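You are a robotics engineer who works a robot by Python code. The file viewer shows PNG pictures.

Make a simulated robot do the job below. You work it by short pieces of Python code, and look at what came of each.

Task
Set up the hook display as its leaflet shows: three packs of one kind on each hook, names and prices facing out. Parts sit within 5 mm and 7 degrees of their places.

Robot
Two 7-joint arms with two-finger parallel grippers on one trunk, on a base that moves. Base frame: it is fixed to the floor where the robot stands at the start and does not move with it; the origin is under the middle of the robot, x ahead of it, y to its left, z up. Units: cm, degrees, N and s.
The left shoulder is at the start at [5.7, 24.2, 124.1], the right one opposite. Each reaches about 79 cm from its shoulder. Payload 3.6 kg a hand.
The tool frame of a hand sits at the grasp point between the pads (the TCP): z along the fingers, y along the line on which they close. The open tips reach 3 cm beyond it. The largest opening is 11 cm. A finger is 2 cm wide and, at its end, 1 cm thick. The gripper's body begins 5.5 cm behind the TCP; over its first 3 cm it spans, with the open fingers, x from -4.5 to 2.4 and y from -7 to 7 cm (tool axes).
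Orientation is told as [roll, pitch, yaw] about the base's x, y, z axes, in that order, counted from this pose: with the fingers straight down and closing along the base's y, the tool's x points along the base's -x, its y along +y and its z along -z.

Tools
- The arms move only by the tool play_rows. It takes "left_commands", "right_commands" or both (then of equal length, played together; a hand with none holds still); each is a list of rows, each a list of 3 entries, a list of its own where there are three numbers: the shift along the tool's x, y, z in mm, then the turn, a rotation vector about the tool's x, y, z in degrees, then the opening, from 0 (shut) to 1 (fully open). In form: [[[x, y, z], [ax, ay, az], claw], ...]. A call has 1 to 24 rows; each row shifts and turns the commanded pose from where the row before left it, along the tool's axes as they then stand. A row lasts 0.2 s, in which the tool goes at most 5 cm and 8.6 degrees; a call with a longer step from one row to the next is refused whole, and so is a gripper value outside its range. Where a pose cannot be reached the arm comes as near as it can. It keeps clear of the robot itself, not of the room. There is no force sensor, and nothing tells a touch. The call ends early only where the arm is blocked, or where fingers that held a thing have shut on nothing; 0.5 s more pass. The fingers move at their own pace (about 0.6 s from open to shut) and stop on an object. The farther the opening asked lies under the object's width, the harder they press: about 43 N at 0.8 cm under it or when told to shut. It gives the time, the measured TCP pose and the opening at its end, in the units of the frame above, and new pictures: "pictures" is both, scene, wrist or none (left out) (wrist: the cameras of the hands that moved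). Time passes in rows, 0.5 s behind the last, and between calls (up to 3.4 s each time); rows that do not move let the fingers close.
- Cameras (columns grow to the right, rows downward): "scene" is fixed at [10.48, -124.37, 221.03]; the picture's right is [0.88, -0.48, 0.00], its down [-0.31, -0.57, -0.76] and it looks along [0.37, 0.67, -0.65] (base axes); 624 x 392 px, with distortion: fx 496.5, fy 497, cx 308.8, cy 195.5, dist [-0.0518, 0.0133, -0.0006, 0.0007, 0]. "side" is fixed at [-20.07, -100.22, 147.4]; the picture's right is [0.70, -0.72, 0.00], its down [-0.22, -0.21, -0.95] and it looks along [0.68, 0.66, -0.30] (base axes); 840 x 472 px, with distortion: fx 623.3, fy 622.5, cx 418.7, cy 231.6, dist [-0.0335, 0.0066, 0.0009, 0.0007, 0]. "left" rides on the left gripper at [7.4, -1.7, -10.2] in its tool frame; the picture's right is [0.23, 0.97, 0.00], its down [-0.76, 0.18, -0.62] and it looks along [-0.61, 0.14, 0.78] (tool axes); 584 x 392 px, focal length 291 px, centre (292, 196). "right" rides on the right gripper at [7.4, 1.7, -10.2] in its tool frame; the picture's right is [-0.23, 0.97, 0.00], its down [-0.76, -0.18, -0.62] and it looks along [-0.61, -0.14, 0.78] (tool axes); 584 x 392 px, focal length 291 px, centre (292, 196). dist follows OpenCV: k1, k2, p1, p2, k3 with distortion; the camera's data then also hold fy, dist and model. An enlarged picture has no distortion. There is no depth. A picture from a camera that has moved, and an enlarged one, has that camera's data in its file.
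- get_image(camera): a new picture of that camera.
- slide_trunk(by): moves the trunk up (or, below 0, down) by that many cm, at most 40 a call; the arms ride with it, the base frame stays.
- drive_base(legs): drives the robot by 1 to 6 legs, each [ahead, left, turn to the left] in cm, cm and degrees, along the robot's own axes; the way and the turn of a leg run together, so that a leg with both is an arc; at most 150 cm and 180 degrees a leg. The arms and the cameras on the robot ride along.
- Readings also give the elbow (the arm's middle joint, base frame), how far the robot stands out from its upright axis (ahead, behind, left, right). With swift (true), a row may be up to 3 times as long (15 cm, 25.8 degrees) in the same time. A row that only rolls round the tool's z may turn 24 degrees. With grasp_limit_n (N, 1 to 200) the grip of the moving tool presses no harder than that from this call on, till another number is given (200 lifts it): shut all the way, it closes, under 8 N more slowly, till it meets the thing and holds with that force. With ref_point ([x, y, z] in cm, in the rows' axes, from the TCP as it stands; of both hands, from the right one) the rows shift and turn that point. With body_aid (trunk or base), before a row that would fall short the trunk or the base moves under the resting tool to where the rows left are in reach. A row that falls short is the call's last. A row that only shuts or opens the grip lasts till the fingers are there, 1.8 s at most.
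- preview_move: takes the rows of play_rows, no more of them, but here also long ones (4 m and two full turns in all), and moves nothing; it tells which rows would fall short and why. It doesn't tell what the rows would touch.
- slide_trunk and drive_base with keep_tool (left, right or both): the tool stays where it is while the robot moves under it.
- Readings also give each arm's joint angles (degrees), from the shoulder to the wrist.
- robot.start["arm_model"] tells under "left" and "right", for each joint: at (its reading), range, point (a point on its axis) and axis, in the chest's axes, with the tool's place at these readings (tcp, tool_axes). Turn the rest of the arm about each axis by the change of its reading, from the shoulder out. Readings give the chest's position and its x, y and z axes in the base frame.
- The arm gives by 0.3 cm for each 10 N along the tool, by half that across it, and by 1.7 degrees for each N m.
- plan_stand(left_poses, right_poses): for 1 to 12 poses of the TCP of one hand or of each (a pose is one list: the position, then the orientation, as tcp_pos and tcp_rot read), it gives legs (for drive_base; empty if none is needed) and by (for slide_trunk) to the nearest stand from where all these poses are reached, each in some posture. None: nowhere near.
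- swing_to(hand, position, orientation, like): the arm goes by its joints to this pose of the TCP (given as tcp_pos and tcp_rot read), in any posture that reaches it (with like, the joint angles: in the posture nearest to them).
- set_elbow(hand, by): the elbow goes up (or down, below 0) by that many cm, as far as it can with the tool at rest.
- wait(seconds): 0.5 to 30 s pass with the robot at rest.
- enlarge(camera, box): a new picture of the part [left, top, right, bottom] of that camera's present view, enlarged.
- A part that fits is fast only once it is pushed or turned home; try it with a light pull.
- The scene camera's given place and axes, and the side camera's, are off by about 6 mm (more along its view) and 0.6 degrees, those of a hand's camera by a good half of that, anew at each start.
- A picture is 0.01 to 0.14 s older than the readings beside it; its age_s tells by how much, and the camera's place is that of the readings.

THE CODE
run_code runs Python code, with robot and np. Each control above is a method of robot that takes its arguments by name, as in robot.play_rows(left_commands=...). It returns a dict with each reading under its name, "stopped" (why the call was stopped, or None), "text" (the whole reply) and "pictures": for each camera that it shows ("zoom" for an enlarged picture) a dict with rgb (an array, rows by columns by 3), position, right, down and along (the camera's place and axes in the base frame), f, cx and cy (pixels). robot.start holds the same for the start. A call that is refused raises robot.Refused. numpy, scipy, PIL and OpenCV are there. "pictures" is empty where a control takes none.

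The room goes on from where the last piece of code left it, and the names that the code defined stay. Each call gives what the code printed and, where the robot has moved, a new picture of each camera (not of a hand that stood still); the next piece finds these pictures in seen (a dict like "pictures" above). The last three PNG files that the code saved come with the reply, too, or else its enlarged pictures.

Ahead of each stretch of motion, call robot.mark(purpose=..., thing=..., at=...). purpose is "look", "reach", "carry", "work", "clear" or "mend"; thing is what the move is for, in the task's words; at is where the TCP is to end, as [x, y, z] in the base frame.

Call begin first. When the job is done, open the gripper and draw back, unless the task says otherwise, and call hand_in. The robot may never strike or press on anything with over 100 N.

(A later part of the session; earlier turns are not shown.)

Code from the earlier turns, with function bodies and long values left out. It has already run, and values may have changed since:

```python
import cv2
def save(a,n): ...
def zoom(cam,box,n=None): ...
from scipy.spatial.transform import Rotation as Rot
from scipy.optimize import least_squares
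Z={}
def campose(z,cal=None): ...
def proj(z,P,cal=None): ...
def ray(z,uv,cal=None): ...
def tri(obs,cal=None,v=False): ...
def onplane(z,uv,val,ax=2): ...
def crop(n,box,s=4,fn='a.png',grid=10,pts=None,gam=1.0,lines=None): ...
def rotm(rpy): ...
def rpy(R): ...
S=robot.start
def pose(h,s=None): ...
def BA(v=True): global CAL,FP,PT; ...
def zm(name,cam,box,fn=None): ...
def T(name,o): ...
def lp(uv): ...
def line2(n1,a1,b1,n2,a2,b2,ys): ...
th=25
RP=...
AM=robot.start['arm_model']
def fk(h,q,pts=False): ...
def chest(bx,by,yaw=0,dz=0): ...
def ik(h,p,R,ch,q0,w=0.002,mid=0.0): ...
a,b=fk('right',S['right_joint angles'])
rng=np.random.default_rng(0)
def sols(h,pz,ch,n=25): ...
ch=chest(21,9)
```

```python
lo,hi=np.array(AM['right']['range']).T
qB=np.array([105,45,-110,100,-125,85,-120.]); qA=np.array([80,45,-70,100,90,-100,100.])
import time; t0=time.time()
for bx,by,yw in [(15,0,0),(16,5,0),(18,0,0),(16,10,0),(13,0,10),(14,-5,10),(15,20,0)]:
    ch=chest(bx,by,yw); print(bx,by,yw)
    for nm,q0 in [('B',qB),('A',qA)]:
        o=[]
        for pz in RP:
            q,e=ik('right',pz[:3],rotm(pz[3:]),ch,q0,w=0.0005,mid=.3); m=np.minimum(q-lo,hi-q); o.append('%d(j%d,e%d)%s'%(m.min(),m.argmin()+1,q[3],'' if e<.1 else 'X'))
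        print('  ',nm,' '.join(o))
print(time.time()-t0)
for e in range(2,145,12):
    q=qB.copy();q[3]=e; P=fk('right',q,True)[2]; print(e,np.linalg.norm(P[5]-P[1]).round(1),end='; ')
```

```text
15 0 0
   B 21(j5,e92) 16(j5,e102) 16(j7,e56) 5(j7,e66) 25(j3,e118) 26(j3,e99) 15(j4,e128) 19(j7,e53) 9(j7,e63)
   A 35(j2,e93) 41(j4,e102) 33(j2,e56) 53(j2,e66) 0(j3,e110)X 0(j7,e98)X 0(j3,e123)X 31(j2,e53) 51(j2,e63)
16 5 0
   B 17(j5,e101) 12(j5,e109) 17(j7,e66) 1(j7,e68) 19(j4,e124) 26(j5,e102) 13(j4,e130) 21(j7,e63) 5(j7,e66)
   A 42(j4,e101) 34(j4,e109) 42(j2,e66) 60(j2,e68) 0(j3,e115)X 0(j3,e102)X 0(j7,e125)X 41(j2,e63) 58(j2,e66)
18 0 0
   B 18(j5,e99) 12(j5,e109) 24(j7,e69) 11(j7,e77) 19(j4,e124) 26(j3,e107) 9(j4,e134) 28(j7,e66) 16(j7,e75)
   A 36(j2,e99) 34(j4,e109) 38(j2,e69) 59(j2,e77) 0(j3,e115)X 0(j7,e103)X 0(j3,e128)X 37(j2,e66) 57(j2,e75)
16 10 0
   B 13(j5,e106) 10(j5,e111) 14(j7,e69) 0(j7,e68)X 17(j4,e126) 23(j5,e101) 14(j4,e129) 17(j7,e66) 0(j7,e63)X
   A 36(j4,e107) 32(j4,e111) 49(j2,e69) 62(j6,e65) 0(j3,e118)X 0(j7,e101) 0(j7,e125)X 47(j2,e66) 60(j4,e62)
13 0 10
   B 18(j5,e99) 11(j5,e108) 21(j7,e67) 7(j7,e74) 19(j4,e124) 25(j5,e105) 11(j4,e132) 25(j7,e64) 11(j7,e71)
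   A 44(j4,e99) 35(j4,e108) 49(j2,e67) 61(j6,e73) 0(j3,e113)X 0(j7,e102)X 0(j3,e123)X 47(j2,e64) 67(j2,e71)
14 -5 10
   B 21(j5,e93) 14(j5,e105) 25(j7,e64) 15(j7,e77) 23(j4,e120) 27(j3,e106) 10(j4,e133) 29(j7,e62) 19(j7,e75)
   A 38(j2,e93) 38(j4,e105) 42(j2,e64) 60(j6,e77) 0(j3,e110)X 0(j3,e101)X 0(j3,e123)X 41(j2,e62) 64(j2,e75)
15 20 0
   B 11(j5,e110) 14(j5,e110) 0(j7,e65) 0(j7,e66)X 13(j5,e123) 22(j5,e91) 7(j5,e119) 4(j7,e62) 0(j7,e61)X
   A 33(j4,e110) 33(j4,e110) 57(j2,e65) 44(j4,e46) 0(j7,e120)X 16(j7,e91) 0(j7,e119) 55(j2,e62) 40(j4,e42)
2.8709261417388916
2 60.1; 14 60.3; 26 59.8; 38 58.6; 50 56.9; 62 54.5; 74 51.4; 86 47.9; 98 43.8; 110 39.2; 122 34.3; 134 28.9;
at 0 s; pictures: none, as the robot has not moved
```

```python
p,R=pose('right'); c=T('rcam',{'sd_lg':(273,180),'sc_rg':(163,163)}); print('tool',R.T@(c-p))
for uv in [(275,241),(273,120),(212,168),(335,192)]:
    pp,d=ray('sd_lg',uv); print(np.linalg.norm(np.cross(c-pp,d)))
p,R=pose('left')
for nm,uv in [('tip in',(269,427)),('tip out',(246,410)),('step lo',(240,312)),('step hi',(222,285)),('root out',(205,87)),('root in',(232,84))]:
    print(nm,R.T@(onplane('sd_lf',uv,45.8,0)-p))
# belly silhouette rays: distance from the upright axis
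for uv in [(148,290),(157,380),(155,410),(130,445)]:
    pp,d=ray('side0',uv); t=-(pp[:2]@d[:2])/(d[:2]@d[:2]); q=pp+t*d; print(q,np.linalg.norm(q[:2]))
for uv in [(143,300),(165,330),(200,380)]:
    pp,d=ray('scene0',uv); t=-(pp[:2]@d[:2])/(d[:2]@d[:2]); q=pp+t*d; print(q,np.linalg.norm(q[:2]))
```

```text
rcam [ 23.716 -24.197 139.282] {'sd_lg': [-1.3, -0.6], 'sc_rg': [0.8, 0.3]}
tool [  7.974   1.933 -11.335]
1.7184273147388425
1.6470738772226337
1.6319141576151466
1.7565718227970188
tip in [1.    5.558 3.014]
tip out [1.    6.46  2.749]
step lo [1.    6.334 0.584]
step hi [1.    6.988 0.064]
root out [ 1.     6.933 -4.221]
root in [ 1.     5.8   -4.377]
[ 15.241  -5.732 108.621] 16.28337878480123
[14.628 -5.387 92.4  ] 15.58842630816544
[13.71  -4.89  86.785] 14.556333201055573
[ 9.402 -2.868 80.974] 9.830019449070322
[10.699 -0.011 76.176] 10.699300173562724
[14.519 -0.464 55.257] 14.526007145853251
[21.699 -1.977 12.769] 21.78906135523876
at 0 s; pictures: none, as the robot has not moved
```

```python
def upd(r,v=True):
    global S
    S={**S,**r}
    if v: print('t',r.get('time'),'stopped',r.get('stopped'),*['\n %s %s %s w%s q%s el%s'%(h,S[h+'_tcp_pos'],S[h+'_tcp_rot'],S[h+'_width'],S[h+'_joint angles'],S[h+'_elbow']) for h in('left','right')],'\n',S['robot x, y, heading'],S['chest position'])
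    return r
robot.mark(purpose='reach',thing='hooks',at=[49.7,-26.2,128])
r=upd(robot.drive_base(legs=[[18,0,0]])); print(r['text'])
```

```text
t 2.8 stopped None 
 left [64.4, 8.16, 127.56] [0.0, 0.0, -0.1] w10.98 q[130.7, 19.5, -99.3, 80.9, 163.7, -121.4, 102.7] el[48.5, 31.87, 140.98] 
 right [49.21, -26.32, 127.93] [-0.1, 0.0, -0.1] w11.02 q[128.8, 59.9, -80.1, 120.8, -113.6, 147.6, -170.0] el[37.96, -49.58, 134.24] 
 [17.84, 0.34, -0.1] [21.27, 0.03, 124.18]
time: 2.8
left_tcp_pos: [64.4, 8.16, 127.56]
left_tcp_rot: [0.0, 0.0, -0.1]
left_width: 10.98
left_joint angles: [130.7, 19.5, -99.3, 80.9, 163.7, -121.4, 102.7]
left_elbow: [48.5, 31.87, 140.98]
right_tcp_pos: [49.21, -26.32, 127.93]
right_tcp_rot: [-0.1, 0.0, -0.1]
right_width: 11.02
right_joint angles: [128.8, 59.9, -80.1, 120.8, -113.6, 147.6, -170.0]
right_elbow: [37.96, -49.58, 134.24]
trunk travel left (down, up): [-35.6, 40.7]
robot x, y, heading: [17.84, 0.34, -0.1]
stands out: [52.3, 30.2, 38.8, 56.5]
chest position: [21.27, 0.03, 124.18]
chest axes: [[0.9948, -0.0031, -0.1021], [0.0031, 1.0, 0.0001], [0.1021, -0.0004, 0.9948]]
at 3 s; pictures: scene, right, left, side
```

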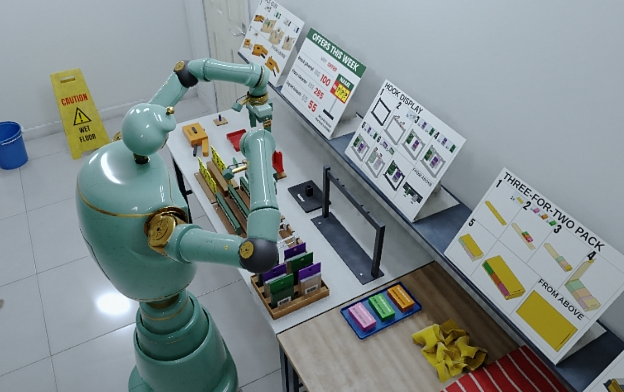

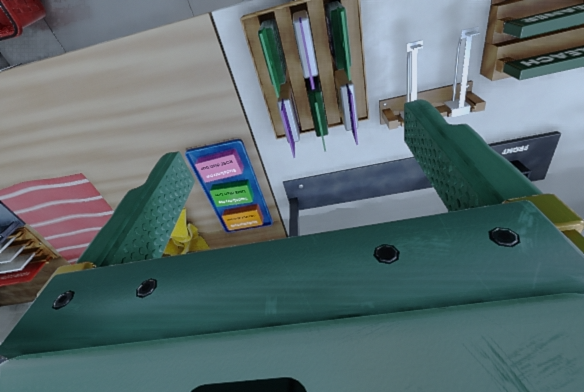

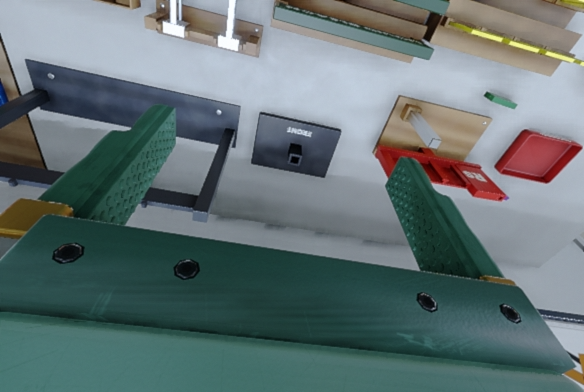

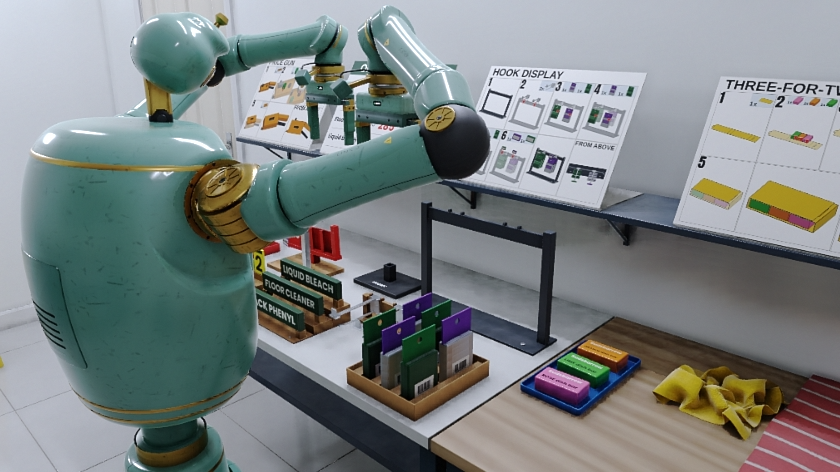

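```python
from scipy.ndimage import map_coordinates, gaussian_filter
def box(x0,x1,y0,y1,z0,z1,use=True): return ('box',np.array([[x0,y0,z0],[x1,y1,z1]],float),use)
def cyl(a,b,r): return ('cyl',(np.array(a,float),np.array(b,float),r),True)
def circ(c,r): return ('circ',(np.array(c,float),r),True)   # circle in the y-z plane
def hookM(L=12.3,pz=3.3,pl=10.5,dp=1.5,at=0.4,rise=0.45):
    return [box(0,dp,-1.5,1.5,-.25,0),box(0,.3,-1.5,1.5,-3.65,-.25),box(-L+1.2,0,-.4,.4,-at,0),box(-L,-L+1.2,-1.2,1.2,-at,0),box(-L+.45,-L+.75,-.7,.7,0,1.55),
            cyl([0,0,-pz],[-pl+1.6,0,-pz],.25),cyl([-pl+1.6,0,-pz],[-pl,0,-pz+rise],.25)]
def frameM(hb=3.0,hp=1.0,H=24.4,W=17.5):  # origin: bar top centre
    return [box(-.4,.4,-W+1,W-1,-hb,0),box(-1,1,W-1,W+1,-H,hp),box(-1,1,-W-1,-W+1,-H,hp),box(-5.95,3.55,-19,19,-H-.5,-H)]+[box(-.4,.4,y-.3,y+.3,0,.65,False) for y in(-9.95,-6.05,6.05,9.95)]
def packM(t=.3,hh=5.0,hz=1.5,hr=.65,W=4.2):  # origin: header top centre; x through the card
    return [box(-t/2,t/2,-W,W,-hh,0),box(-1.2,1.2,-4,4,-13.8,-hh,False),circ([-t/2,0,-hz],hr),circ([t/2,0,-hz],hr)]
def tagM(W=2.6,H=3.2,t=1.0): return [box(-t/2,t/2,-W,W,0,H)]
def gripM(w,use=False):
    w=w/2+.04
    return [box(-1,1,w,w+.95,.3,3,use),box(-1,1,-w-.95,-w,.3,3,use),box(-1.1,1.1,w,w+1.5,-5.5,.3,False),box(-1.1,1.1,-w-1.5,-w,-5.5,.3,False),box(-2.5,2.5,-7,7,-11,-5.4,False),box(-5.5,-2,-2.5,2.5,-11,-6.5,False),box(-4.2,4.2,-4.2,4.2,-26,-11,False),box(6.2,9.8,-3.7,3.7,-13,-10.9,False)]
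def hit(C,P,objs,eps=0.02):
    occ=np.zeros(len(P),bool)
    for M,p,R in objs:
        c=(C-p)@R; Q=(P-p)@R; D=c-Q; D=np.where(np.abs(D)<1e-9,1e-9,D)
        for k,g,u in M:
            if k!='box': continue
            e=eps if u else -0.03
            t1=(g[0]+e-Q)/D; t2=(g[1]-e-Q)/D
            tn=np.minimum(t1,t2).max(1); tf=np.maximum(t1,t2).min(1)
            occ|=(tf>np.maximum(tn,0))&(tn<1)
    return occ
def samples(M,c,step=.25,ns=None):
    P=[];Tg=[];N=[]
    def seg(a,b):
        L=np.linalg.norm(b-a); n=ns[len(N)] if ns else min(40,max(1,int(L/step))); N.append(n)
        P.append(a+np.outer((np.arange(n)+.5)/n,b-a)); Tg.append(np.tile((b-a)/L,(n,1)))
    for k,g,u in M:
        if not u: continue
        if k=='box':
            for ax in range(3):
                o=[i for i in range(3) if i!=ax]
                for i in(0,1):
                    for j in(0,1):
                        a=g[0].copy(); a[o[0]]=g[i,o[0]]; a[o[1]]=g[j,o[1]]; b=a.copy(); b[ax]=g[1,ax]; seg(a,b)
        elif k=='cyl':
            a,b,r=g; n=np.cross(b-a,c-a); n*=r/np.linalg.norm(n); seg(a+n,b+n); seg(a-n,b-n)
        elif k=='circ':
            cc,r=g
            if cc[0]*c[0]<0: continue
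            an=np.arange(24)*np.pi/12; P.append(cc+r*np.stack([0*an,np.cos(an),np.sin(an)],1)); Tg.append(np.stack([0*an,-np.sin(an),np.cos(an)],1))
    return np.vstack(P),np.vstack(Tg),N
def vis(n,obj,occ):
    z=Z[n]; M,p,R=obj; C,Rc=campose(z); P,Tg,N=samples(M,(C-p)@R); W=P@R.T+p; uv=proj(z,W); h,w=z['rgb'].shape[:2]
    ok=~hit(C,W,[obj]+list(occ))&(uv[:,0]>3)&(uv[:,0]<w-4)&(uv[:,1]>3)&(uv[:,1]<h-4)&(((W-C)@Rc)[:,2]>1)
    t=proj(z,W+.01*Tg@R.T)-uv; t/=np.linalg.norm(t,axis=1)[:,None]+1e-12
    return P,uv,np.stack([-t[:,1],t[:,0]],1),ok,N,(C-p)@R,z['f']/np.linalg.norm(W-C,axis=1)
def edges(n,uv,nr,rad):
    z=Z[n]
    if 'sm' not in z: z['sm']=gaussian_filter(255*(z['rgb']/255.)**.7,(.7,.7,0))
    Rm=np.ceil(rad.max()); s=np.arange(-Rm-1,Rm+1.01,.25); tg=np.stack([nr[:,1],-nr[:,0]],1); prof=0
    for o in(-1.5,0,1.5):
        Q=uv[:,None]+s[None,:,None]*nr[:,None]+o*tg[:,None]
        prof=prof+np.stack([map_coordinates(z['sm'][...,c],[Q[...,1],Q[...,0]],order=1,mode='nearest') for c in range(3)],-1)/3
    g=np.linalg.norm(prof[:,4:]-prof[:,:-4],axis=-1); s=s[2:-2]
    pk=np.zeros_like(g,bool); pk[:,1:-1]=(g[:,1:-1]>=g[:,2:])&(g[:,1:-1]>g[:,:-2])
    sc=np.sqrt(g)*pk*(g>5)*np.exp(-(s[None]/rad[:,None])**2)*(np.abs(s)[None]<=rad[:,None]); i=sc.argmax(1)
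    return s[i],sc.max(1)>0
def fit(Mf,p,R,views,occ=(),par={},sig=(.5,.5,.5,3,3,3),rads=(.3,.2,.12,.08,.08),v=True,fix={},wt={}):
    p0=np.array(p,float); R0_=R; ks=list(par); x=np.concatenate([np.zeros(6),[par[k] for k in ks]]); xp=x.copy(); sg=np.concatenate([sig,[.2]*len(ks)])
    def st(x): return Mf(**fix,**dict(zip(ks,x[6:]))),p0+x[:3],Rot.from_rotvec(np.radians(x[3:6])).as_matrix()@R0_
    for rad in rads:
        D=[]
        for n in views:
            P,uv,nr,ok,N,c,ppc=vis(n,st(x),occ); idx=np.where(ok)[0]
            if len(idx)==0: continue
            d,good=edges(n,uv[idx],nr[idx],np.maximum(1.5,rad*ppc[idx])); idx=idx[good]; D.append((n,idx,uv[idx]+d[good,None]*nr[idx],nr[idx],N,c,ppc[idx]))
        def res(x,sep=False):
            M,p,R=st(x); r=[]
            for n,idx,tg,nr,N,c,ppc in D:
                P=samples(M,c,ns=N)[0][idx]; r.append(wt.get(n,1)*((proj(n,P@R.T+p)-tg)*nr).sum(1)/np.hypot(.6,.012*ppc))
            return r if sep else np.concatenate(r+[(x-xp)/sg])
        x=least_squares(res,x,loss='cauchy',x_scale=sg,max_nfev=15).x
    M,p,R=st(x)
    if v: print('p',p.round(2),'rot',Rot.from_matrix(R).as_euler('xyz',degrees=True).round(2),dict(zip(ks,x[6:].round(2).tolist())),[(d[0],len(r),round(float(np.median(np.abs(r))),2)) for d,r in zip(D,res(x,True)) if len(r)])
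    return M,p,R
def show(n,objs,occ=(),fn=None,bx=None,s=1,gam=.8):
    z=Z[n]; h,w=z['rgb'].shape[:2]; bx=bx or [0,0,w,h]; a=crop(n,bx,s,None,20,gam=gam)
    for i,o in enumerate(objs):
        P,uv,nr,ok,*_=vis(n,o,list(occ)+[q for j,q in enumerate(objs) if j!=i])
        for u in uv[ok]: cv2.circle(a,(int(((u[0]-bx[0]+.5)*s-.5)*16),int(((u[1]-bx[1]+.5)*s-.5)*16)),10,(255,40,0),-1,cv2.LINE_AA,4)
    if fn: save(a,fn)
    return a
def mosaic(ims,fn='a.png',cols=2):
    h=max(i.shape[0] for i in ims);w=max(i.shape[1] for i in ims); ims=[np.pad(i,((0,h-i.shape[0]),(0,w-i.shape[1]),(0,0))) for i in ims]
    while len(ims)%cols: ims.append(0*ims[0])
    save(np.vstack([np.hstack(ims[i:i+cols]) for i in range(0,len(ims),cols)]),fn)
E=lambda x=0,y=0,z=0: Rot.from_euler('xyz',[x,y,z],degrees=True).as_matrix()
FR=fit(frameM,[86.55,-17.03,107.02],E(),['sd_bar','sc_bar','sd_frame','sc_frame'],par=dict(hb=3.,hp=1.,H=24.4),sig=(.3,.3,.3,.3,.3,.5))
HL=fit(hookM,[67.8,-.5,88.85],E(0,-2,0),['sd_sad','sd_tip','sc_sad','sc_hooks'],par=dict(L=12.3,pz=3.3,pl=10.5,dp=1.45,at=.4,rise=.45))
HR=fit(hookM,[67.8,-8.5,88.85],E(0,-2,0),['sc_sad','sc_hooks','l_hooks'],sig=(.1,.1,.05,.3,.3,1))
mosaic([show(n,[HL]) for n in ['sd_sad','sd_tip']]+[show('sc_hooks',[HL,HR]),show('sd_bar',[FR])])
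```

```text
p [ 86.66 -16.9  106.99] rot [-0.01  0.15 -0.01] {'hb': 2.95, 'hp': 0.98, 'H': 24.43} [('sd_bar', 235, 0.38), ('sc_bar', 388, 0.42), ('sd_frame', 568, 0.41), ('sc_frame', 654, 0.4)]
p [67.84 -0.46 88.79] rot [ 0.07 -1.84 -0.4 ] {'L': 12.29, 'pz': 3.29, 'pl': 10.6, 'dp': 1.47, 'at': 0.36, 'rise': 0.39} [('sd_sad', 249, 0.32), ('sd_tip', 278, 0.32), ('sc_sad', 189, 0.6), ('sc_hooks', 345, 0.4)]
p [67.76 -8.55 88.91] rot [-0.02 -1.67 -0.28] {} [('sc_sad', 287, 0.67), ('sc_hooks', 356, 0.7), ('l_hooks', 291, 0.81)]
at 3 s; pictures: a.png
```

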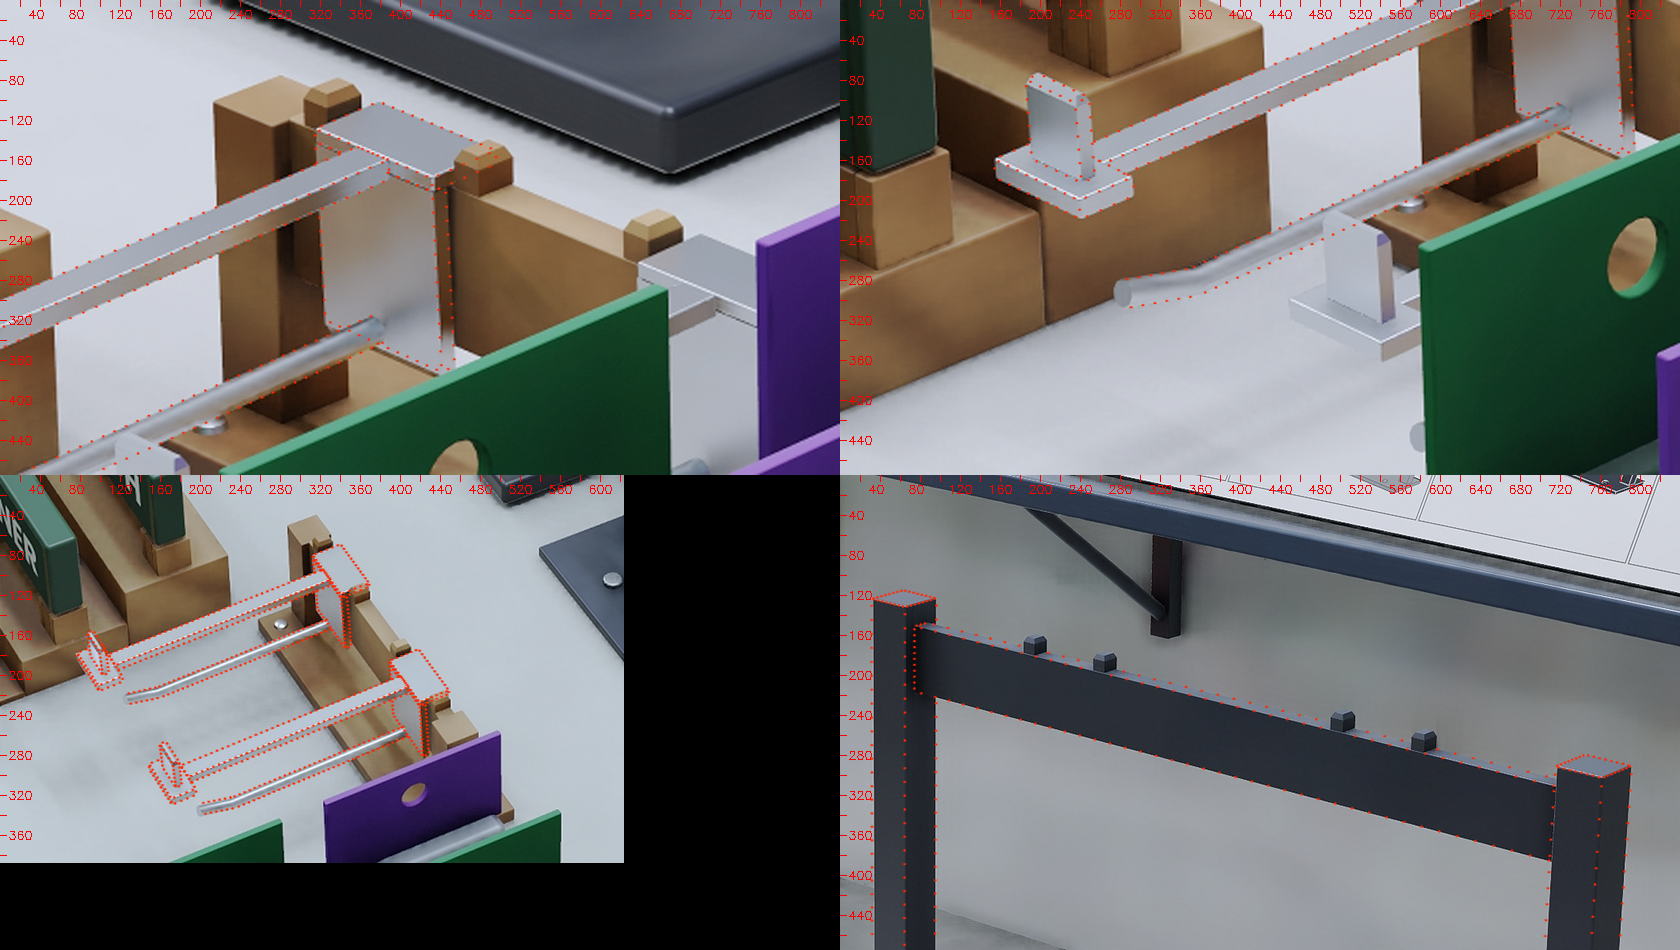

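```python
from scipy.ndimage import gaussian_filter1d
hookM.__defaults__=(12.3,3.3,10.6,1.48,0.38,0.4)
CMD={h:np.array(list(S[h+'_tcp_pos'])+list(S[h+'_tcp_rot'])+[11.0]) for h in('left','right')}
def traj(start,wps,sm=0.15,n=None):
    # wps: list of (pose7, seconds); smoothed in time
    P=[np.array(start,float)]+[np.array(w[0],float) for w in wps]; t=np.concatenate([[0],np.cumsum([w[1] for w in wps])])
    pad=1.3*sm; N=n or int(np.ceil((t[-1]+2*pad)/0.2-1e-6)); tt=np.arange(-1,t[-1]+1,.01)
    X=np.stack([np.interp(tt,t,[p[i] for p in P]) for i in range(7)],1)
    if sm>0: X=gaussian_filter1d(X,sm/.01,axis=0,mode='nearest')
    ts=np.linspace(-pad,t[-1]+pad,N+1)[1:]; Y=np.stack([np.interp(ts,tt,X[:,i]) for i in range(7)],1); Y[-1]=P[-1]
    return Y
def rows(start,Y):
    out=[]; a=np.array(start,float)
    for b in Y:
        Ra,Rb=rotm(a[3:6]),rotm(b[3:6])
        out.append([(10*Ra.T@(b[:3]-a[:3])).round(3).tolist(),np.degrees(Rot.from_matrix(Ra.T@Rb).as_rotvec()).round(4).tolist(),float(np.clip(b[6]/11,0,1))]); a=b
    return out
def go(right=None,left=None,sm=.15,pre=False,v=True,**kw):
    Ys={h:traj(CMD[h],w,sm) for h,w in(('right',right),('left',left)) if w}
    n=max(len(y) for y in Ys.values()); Ys={h:np.vstack([y]+[y[-1:]]*(n-len(y))) for h,y in Ys.items()}
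    a={h+'_commands':rows(CMD[h],y) for h,y in Ys.items()}
    if pre:
        print(n,'rows; max step',[(max(np.linalg.norm(r[0]) for r in x).round(1),max(np.linalg.norm(r[1]) for r in x).round(1)) for x in a.values()]); print(robot.preview_move(**a)['text']); return Ys
    r=robot.play_rows(**a,**kw); upd(r,False)
    for h,y in Ys.items():
        CMD[h]=y[-1].copy()
        if v: print('t',r['time'],'stopped',r['stopped'],h,S[h+'_tcp_pos'],S[h+'_tcp_rot'],'w',S[h+'_width'],'err',(np.array(S[h+'_tcp_pos'])-y[-1][:3]).round(2),'q',S[h+'_joint angles'],'el',S[h+'_elbow'],'chest',S['chest position'])
    if r['stopped']: print(r['text']); raise RuntimeError('stopped')
    return r
def tcp(pt,rot,d,w):   # TCP pose that has the point pt at d cm along the fingers
    return np.concatenate([np.array(pt,float)-d*rotm(rot)[:,2],rot,[w]])
def off(p,dx=0,dy=0,dz=0,w=None,dr=(0,0,0)):
    q=np.array(p,float); q[:3]+=[dx,dy,dz]; q[3:6]+=dr
    if w is not None: q[6]=w
    return q
gp=HL[1]+HL[2]@[-4,0,-.19]; print(gp)
rotH=[0,-26,-.2]
preH=tcp(gp,rotH,6.0,3.5); print(preH)
WR=[(tcp(gp,rotH,16,5)+np.array([0,-1,0,0,0,0,0]),1.7),(preH,0.7)]
WL=[([64,40,120,0,-15,0,11],1.8)]
Y=go(WR,WL,pre=True)
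```

```text
[63.847 -0.433 88.475]
[ 61.217  -0.424  93.868   0.    -26.     -0.2     3.5  ]
14 rows; max step [(np.float64(42.4), np.float64(3.0)), (np.float64(36.2), np.float64(1.7))]
every row is in reach
at 3 s; pictures: scene, side
```

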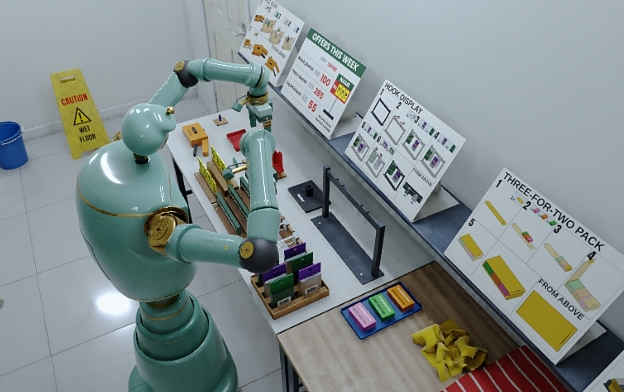

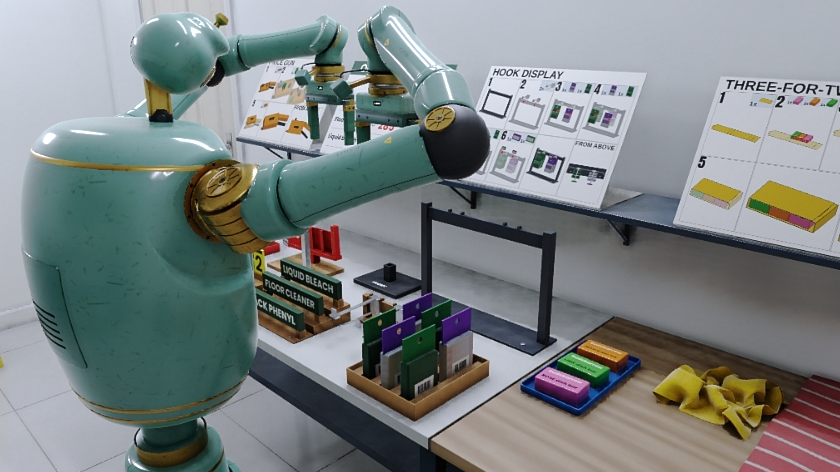

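```python
zm('l1_frame','left',[0,50,260,230],0); zm('l1_hooks','left',[135,0,275,70],0); zm('l1_tags','left',[440,80,584,215],0); zm('r1_tray','right',[230,0,390,165],0); zm('r1_hooks','right',[370,20,500,135],0); zm('r1_base','right',[275,120,570,240],0)
zm('sd1_lg','side',[295,85,375,145],0); zm('sc1_lg','scene',[228,88,290,140],0)
robot.mark(purpose='reach',thing='first hook',at=tcp(gp,rotH,1.7,0)[:3].tolist())
go(WR,WL)
def zat(name,cam,P,half,fn=0):
    if cam in('scene','side'): z=Z[cam+'0']
    else:
        z=dict(robot.get_image(camera=cam)['pictures'][cam]); z['cam']=cam
    uv=proj(z,P); k=z['f']/np.linalg.norm(np.array(P)-z['position'])*half; h,w=z['rgb'].shape[:2]; a=w/h
    return zm(name,cam,[max(0,uv[0]-k*a),max(0,uv[1]-k),min(w,uv[0]+k*a),min(h,uv[1]+k)],fn)
def full(name,cam):
    z=dict(robot.get_image(camera=cam)['pictures'][cam]); z['cam']=cam; z['S']={k:v for k,v in S.items() if k!='pictures'}; Z[name]=z; return z
def G(h='right',use=False): return (gripM(S[h+'_width'],use),)+pose(h)
zat('a2','side',gp+[0,0,2],7); zat('b2','scene',gp+[0,0,2],8); zm('r2','right',[110,0,474,245],0)
mosaic([show(n,[HL,HR,G(use=True)]) for n in['a2','b2','r2']])
```

```text
t 6.1 stopped None right [61.38, -0.24, 93.91] [0.1, -26.1, -0.3] w 3.62 err [0.16 0.18 0.04] q [95.2, 9.4, -113.9, 107.0, -150.6, 87.6, -97.0] el [54.27, -26.97, 122.7] chest [21.31, 0.08, 124.16]
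t 6.1 stopped None left [63.92, 40.07, 120.03] [-0.2, -14.9, -0.1] w 10.98 err [-0.08  0.07  0.03] q [121.1, 71.9, -94.0, 103.8, 133.6, -116.7, 71.0] el [34.92, 53.04, 129.19] chest [21.31, 0.08, 124.16]
at 6 s; pictures: scene, right, left, side, a.png
```

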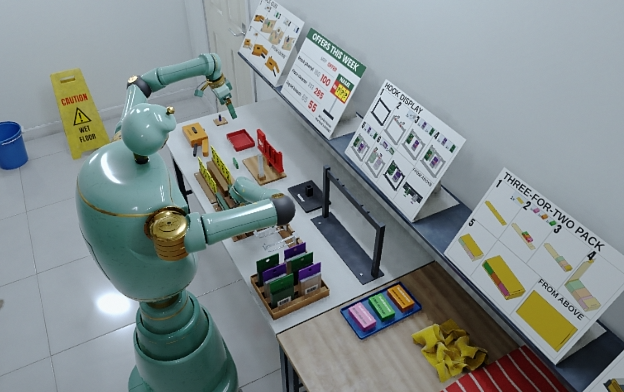

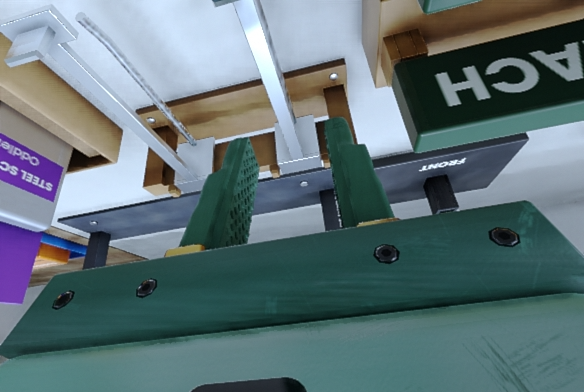

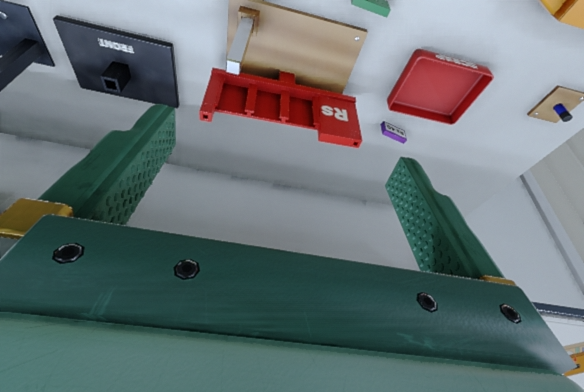

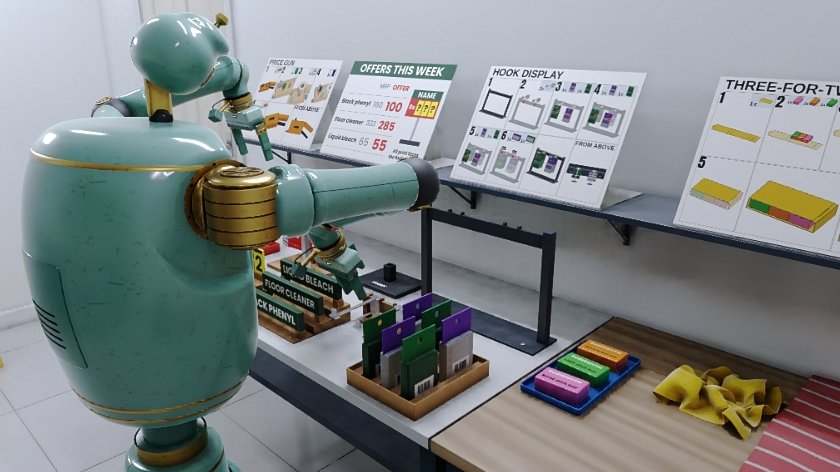

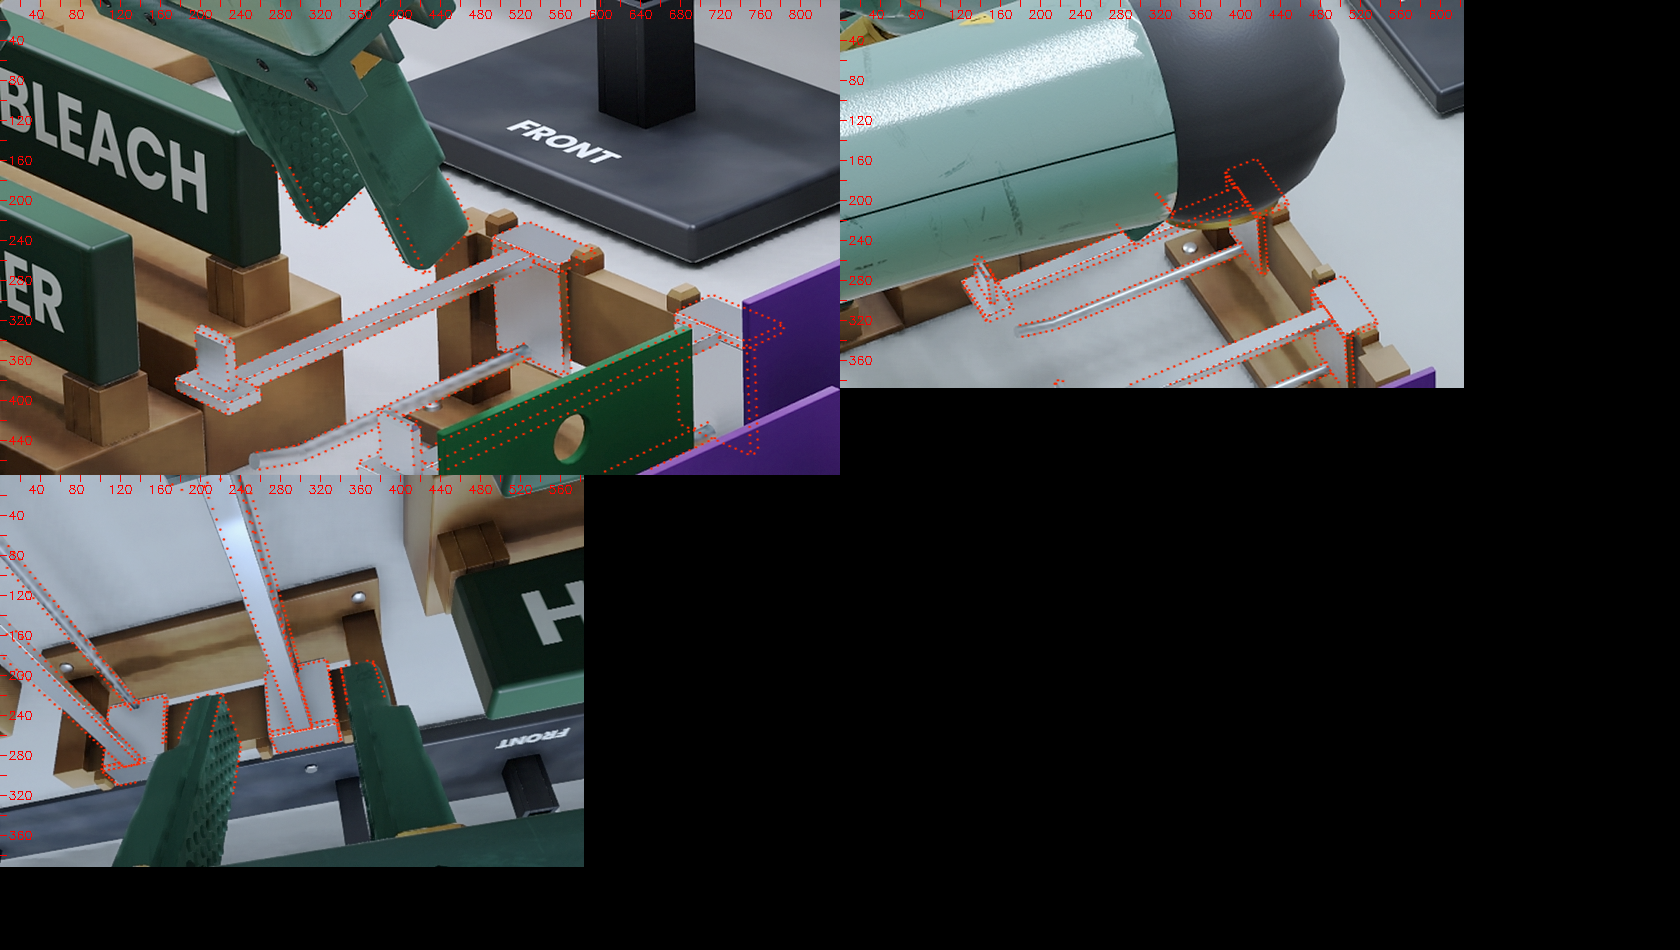

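```python
full('r2f','right'); zm('l2_pt','left',[365,110,425,152],0); zm('l2_gt','left',[330,0,410,54],0)
h2=fit(hookM,HL[1],HL[2],['r2','r2f'],occ=[G()],sig=(.2,.2,.2,.2,.2,.2))
h3=fit(hookM,[67.82,-8.47,88.79],HL[2],['r2f'],occ=[G()],sig=(.2,.2,.2,.2,.2,.2))
g2=fit(lambda:gripM(S['right_width'],True),*pose('right'),['r2'],sig=(.1,.1,.1,.05,.05,.05))
g3=fit(lambda:gripM(S['right_width'],True),*pose('right'),['a2'],sig=(.1,.1,.1,.05,.05,.05))
print(pose('right')[0],CMD['right'])
```

```text
p [67.66 -0.48 88.9 ] rot [-0.32 -1.95  0.26] {} [('r2', 255, 0.76), ('r2f', 247, 0.79)]
p [67.77 -8.48 88.87] rot [-0.32 -2.36  0.43] {} [('r2f', 318, 0.43)]
p [61.2  -0.19 94.1 ] rot [179.9   26.1  179.69] {} [('r2', 66, 0.75)]
p [61.4  -0.18 93.96] rot [179.92  26.1  179.71] {} [('a2', 56, 0.59)]
[61.38 -0.24 93.91] [ 61.217  -0.424  93.868   0.    -26.     -0.2     3.5  ]
at 6 s; pictures: 081_zoom.png, 082_zoom.png
```

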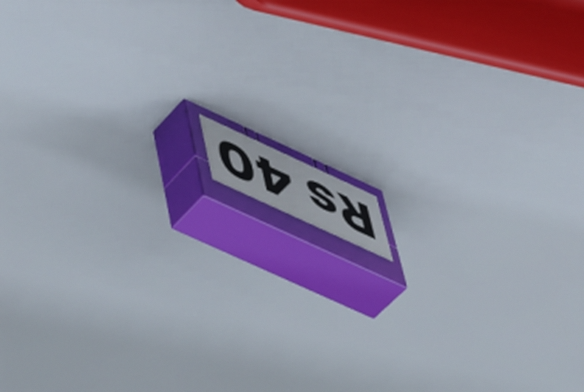

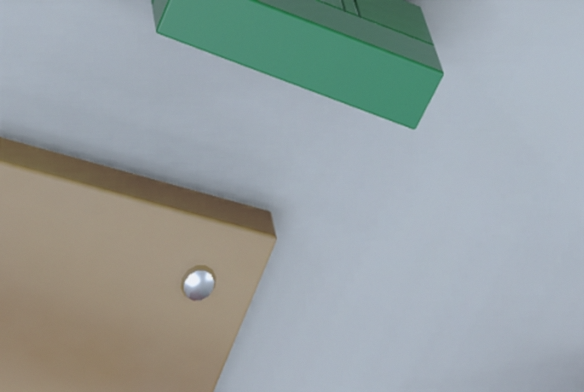

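```python
CMD['right'][:6]=[61.4,-0.17,93.95,0.1,-26.1,-0.35]
gH=tcp(gp,[0,-26,-.1],1.7,3.0)
go([(gH,0.8)],sm=.12)
go([(off(gH,w=0),0.2)],sm=0)
zat('a3','side',gp+[-1,0,1],6); zm('r3','right',[110,0,474,245],0)
h2=fit(hookM,HL[1],HL[2],['r3'],occ=[G()],sig=(.2,.2,.2,.5,.5,.5))
h3=fit(hookM,HL[1],HL[2],['a3'],occ=[G()],sig=(.05,.05,.05,.5,.5,.5))
mosaic([show(n,[HL,G(use=True)]) for n in['a3','r3']])
```

```text
t 7.7 stopped None right [62.97, -0.73, 89.91] [0.0, -25.9, 0.0] w 3.01 err [-0.13 -0.3  -0.09] q [90.4, 8.9, -116.1, 100.5, -152.4, 82.5, -97.6] el [54.14, -26.56, 119.75] chest [21.31, 0.07, 124.16]
t 8.2 stopped None right [62.97, -0.78, 89.88] [0.0, -25.9, 0.0] w 0.67 err [-0.13 -0.35 -0.12] q [90.4, 9.0, -116.2, 100.6, -152.5, 82.4, -97.6] el [54.14, -26.56, 119.75] chest [21.31, 0.08, 124.16]
p [67.24 -0.74 89.23] rot [ 2.6  -0.22 -1.47] {} [('r3', 81, 1.42)]
p [67.84 -0.57 88.79] rot [ 0.07 -1.59 -0.05] {} [('a3', 334, 0.36)]
at 8 s; pictures: scene, right, side, a.png
```

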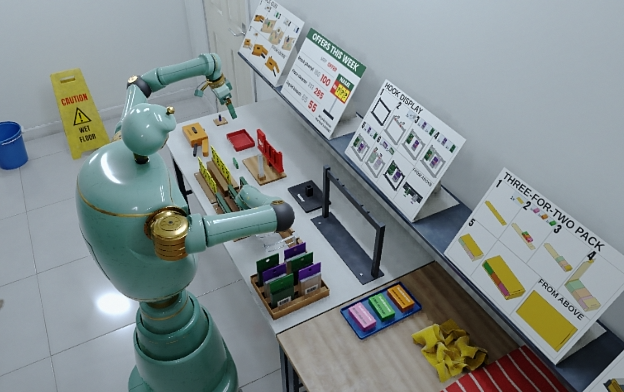

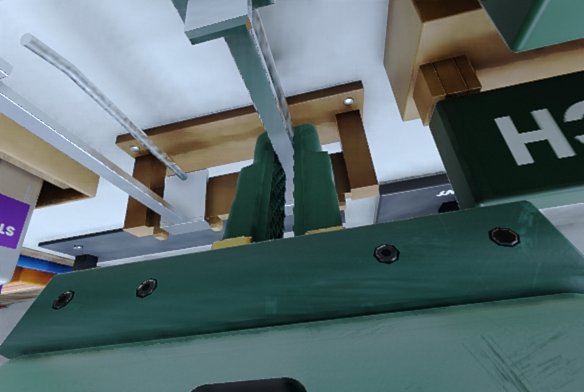

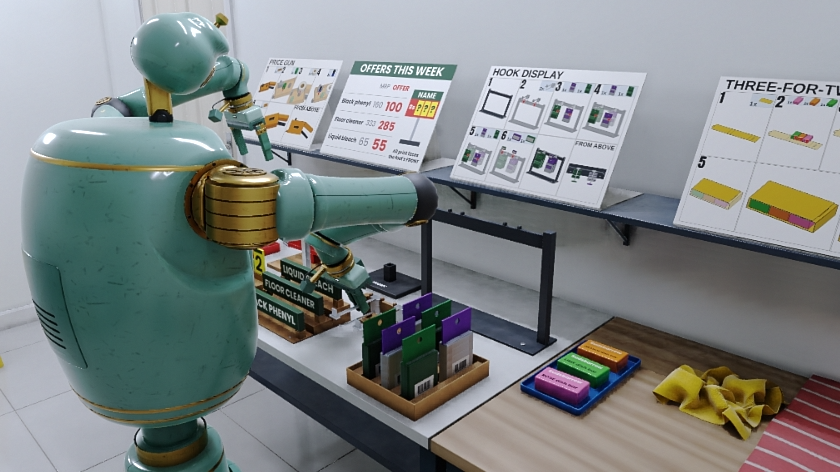

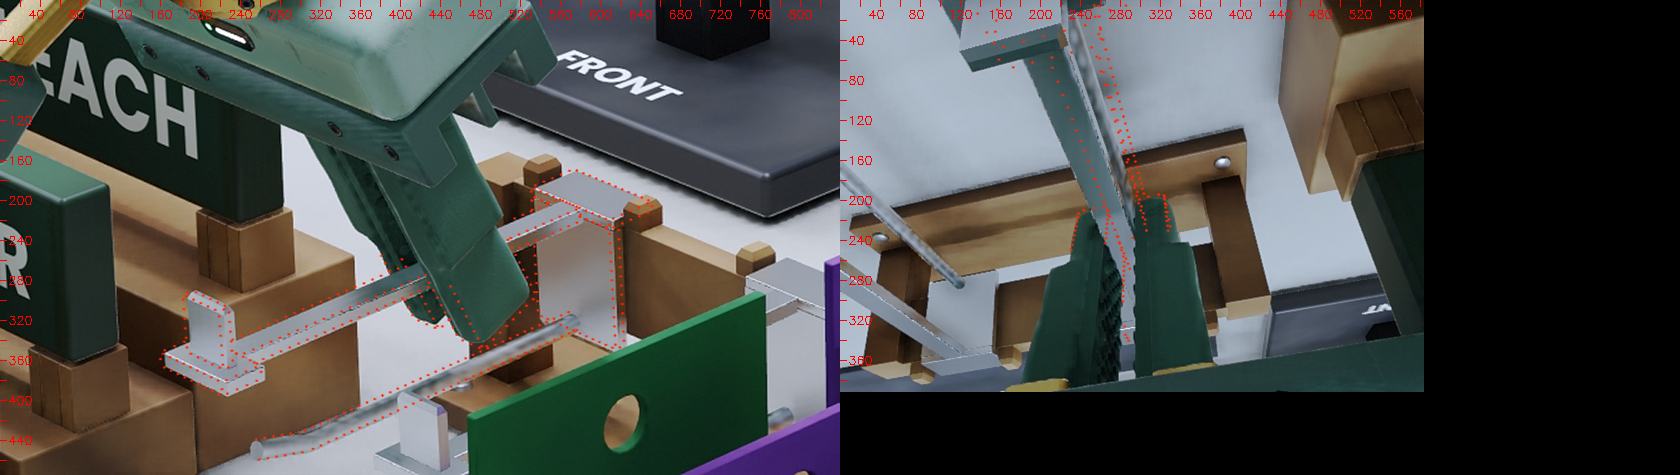

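```python
def rel(h,p,R):
    c=CMD[h]; Rh=rotm(c[3:6]); return Rh.T@(np.array(p,float)-c[:3]),Rh.T@R
def hand(rl,p,R,w=0):
    Rh=R@rl[1].T; return np.concatenate([np.array(p,float)-Rh@rl[0],rpy(Rh),[w]])
def held(h,rl):
    c=CMD[h]; Rh=rotm(c[3:6]); return c[:3]+Rh@rl[0],Rh@rl[1]
CMD['right'][1]=-0.56
RL=rel('right',[67.84,-.57,88.79],E(0,-1.7,-.1))
end=hand(RL,[85.6,-8.95,111.3],E())
W=[(hand(RL,[67.72,-.5,93.3],E(0,-1,-.1)),1.1),(hand(RL,[68.5,-1,97],E(0,-.5,0)),.35),(hand(RL,[81.5,-8.5,111.5],E()),1.4),(end,.6)]
go(W,pre=True)
robot.mark(purpose='carry',thing='first hook',at=hand(RL,[85.9,-8.95,107.3],E())[:3].tolist())
go(W)
p,R=held('right',RL)
zat('a4','side',p+[-4,0,-2],5.5); zat('b4','scene',p+[-2,0,-2],6.5); zat('a4s','side',p+[0,0,-3],4); full('r4','right')
mosaic([show(n,[(hookM(),p,R),FR,G(use=True)]) for n in['a4','b4']]+[Z['a4s']['rgb']])
```

```text
20 rows; max step [(np.float64(28.7), np.float64(0.2))]
every row is in reach
t 12.5 stopped None right [80.87, -9.08, 112.51] [0.2, -24.4, 0.1] w 0.67 err [-0.03 -0.13 -0.14] q [110.8, 15.8, -104.1, 70.5, -117.6, 84.4, -148.3] el [53.12, -29.95, 131.39] chest [21.34, 0.07, 124.26]
at 13 s; pictures: scene, right, side, a.png
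```

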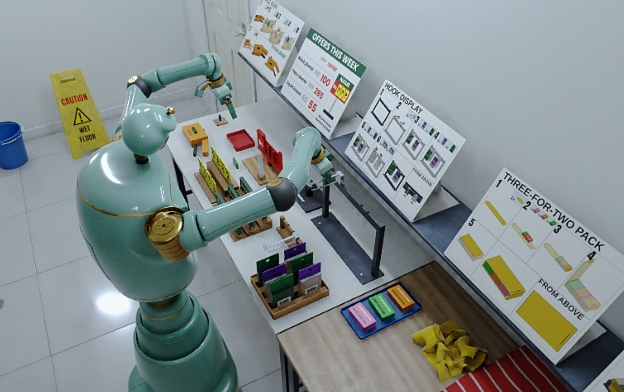

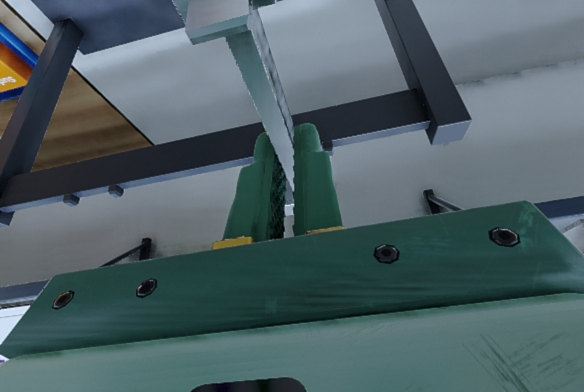

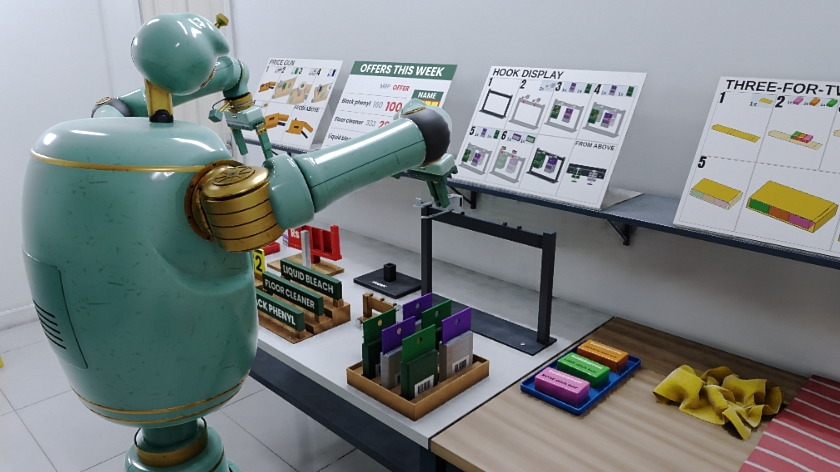

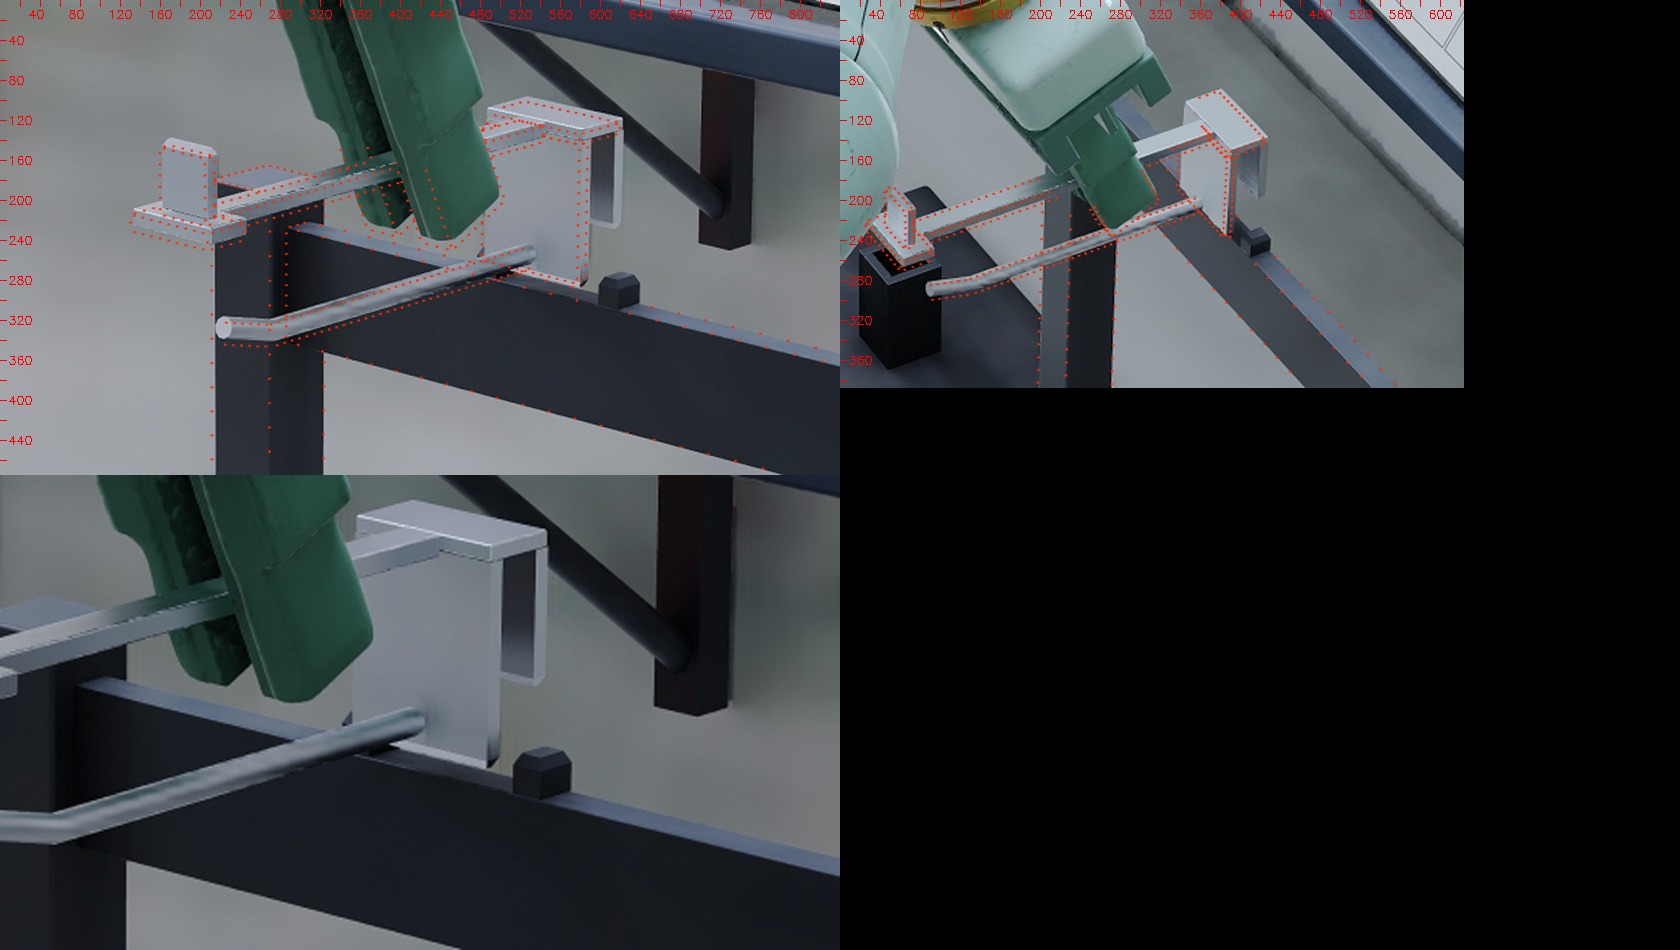

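```python
def hookM(L=12.3,pz=3.3,pl=10.6,dp=1.46,at=0.38,rise=0.4,tp=.25,fl=3.6,bl=2.55,tx=0.6,tt=.3,tw=.7):
    return [box(0,dp,-1.5,1.5,-.25,0),box(0,tp,-1.5,1.5,-fl,-.25),box(dp-tp,dp,-1.5,1.5,-bl,-.25),box(-L+1.2,0,-.4,.4,-at,0),box(-L,-L+1.2,-1.2,1.2,-at,0),box(-L+tx-tt/2,-L+tx+tt/2,-tw,tw,0,1.55),
            cyl([0,0,-pz],[-pl+1.6,0,-pz],.25),cyl([-pl+1.6,0,-pz],[-pl,0,-pz+rise],.25)]
zat('b4s','scene',p+[0,0,-3],4.5)
h4=fit(hookM,p+[.05,0,.08],R,['a4','b4','a4s','b4s'],occ=[G()],par=dict(dp=1.46,tp=.25,fl=3.6,bl=2.55,pz=3.3))
f4=fit(frameM,FR[1],FR[2],['a4','b4','a4s','b4s','sd_bar','sc_bar'],occ=[G(),h4],sig=(.2,.2,.2,.1,.1,.1))
f5=fit(frameM,FR[1],FR[2],['r4'],occ=[G(),h4],sig=(.2,.2,.2,.1,.1,.1))
print(onplane('a4s',(541,276),107.66),onplane('b4',(414,232),107.66))
mosaic([show(n,[h4,FR],[G()]) for n in['a4s','b4s','r4']])
```

```text
p [ 85.7   -8.97 111.4 ] rot [ 0.11  0.04 -0.12] {'dp': 1.5, 'tp': 0.32, 'fl': 3.72, 'bl': 2.52, 'pz': 3.28} [('a4', 340, 0.61), ('b4', 313, 0.37), ('a4s', 268, 0.52), ('b4s', 209, 0.97)]
p [ 86.66 -16.92 106.99] rot [0.02 0.18 0.  ] {} [('a4', 97, 1.36), ('b4', 68, 0.68), ('a4s', 77, 0.65), ('b4s', 41, 1.16), ('sd_bar', 244, 0.95), ('sc_bar', 294, 0.73)]
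p [ 86.69 -17.02 106.91] rot [-0.43  0.08 -0.41] {} [('r4', 329, 0.69)]
[ 86.826 -10.689 107.66 ] [ 86.657 -10.765 107.66 ]
at 13 s; pictures: a.png
```

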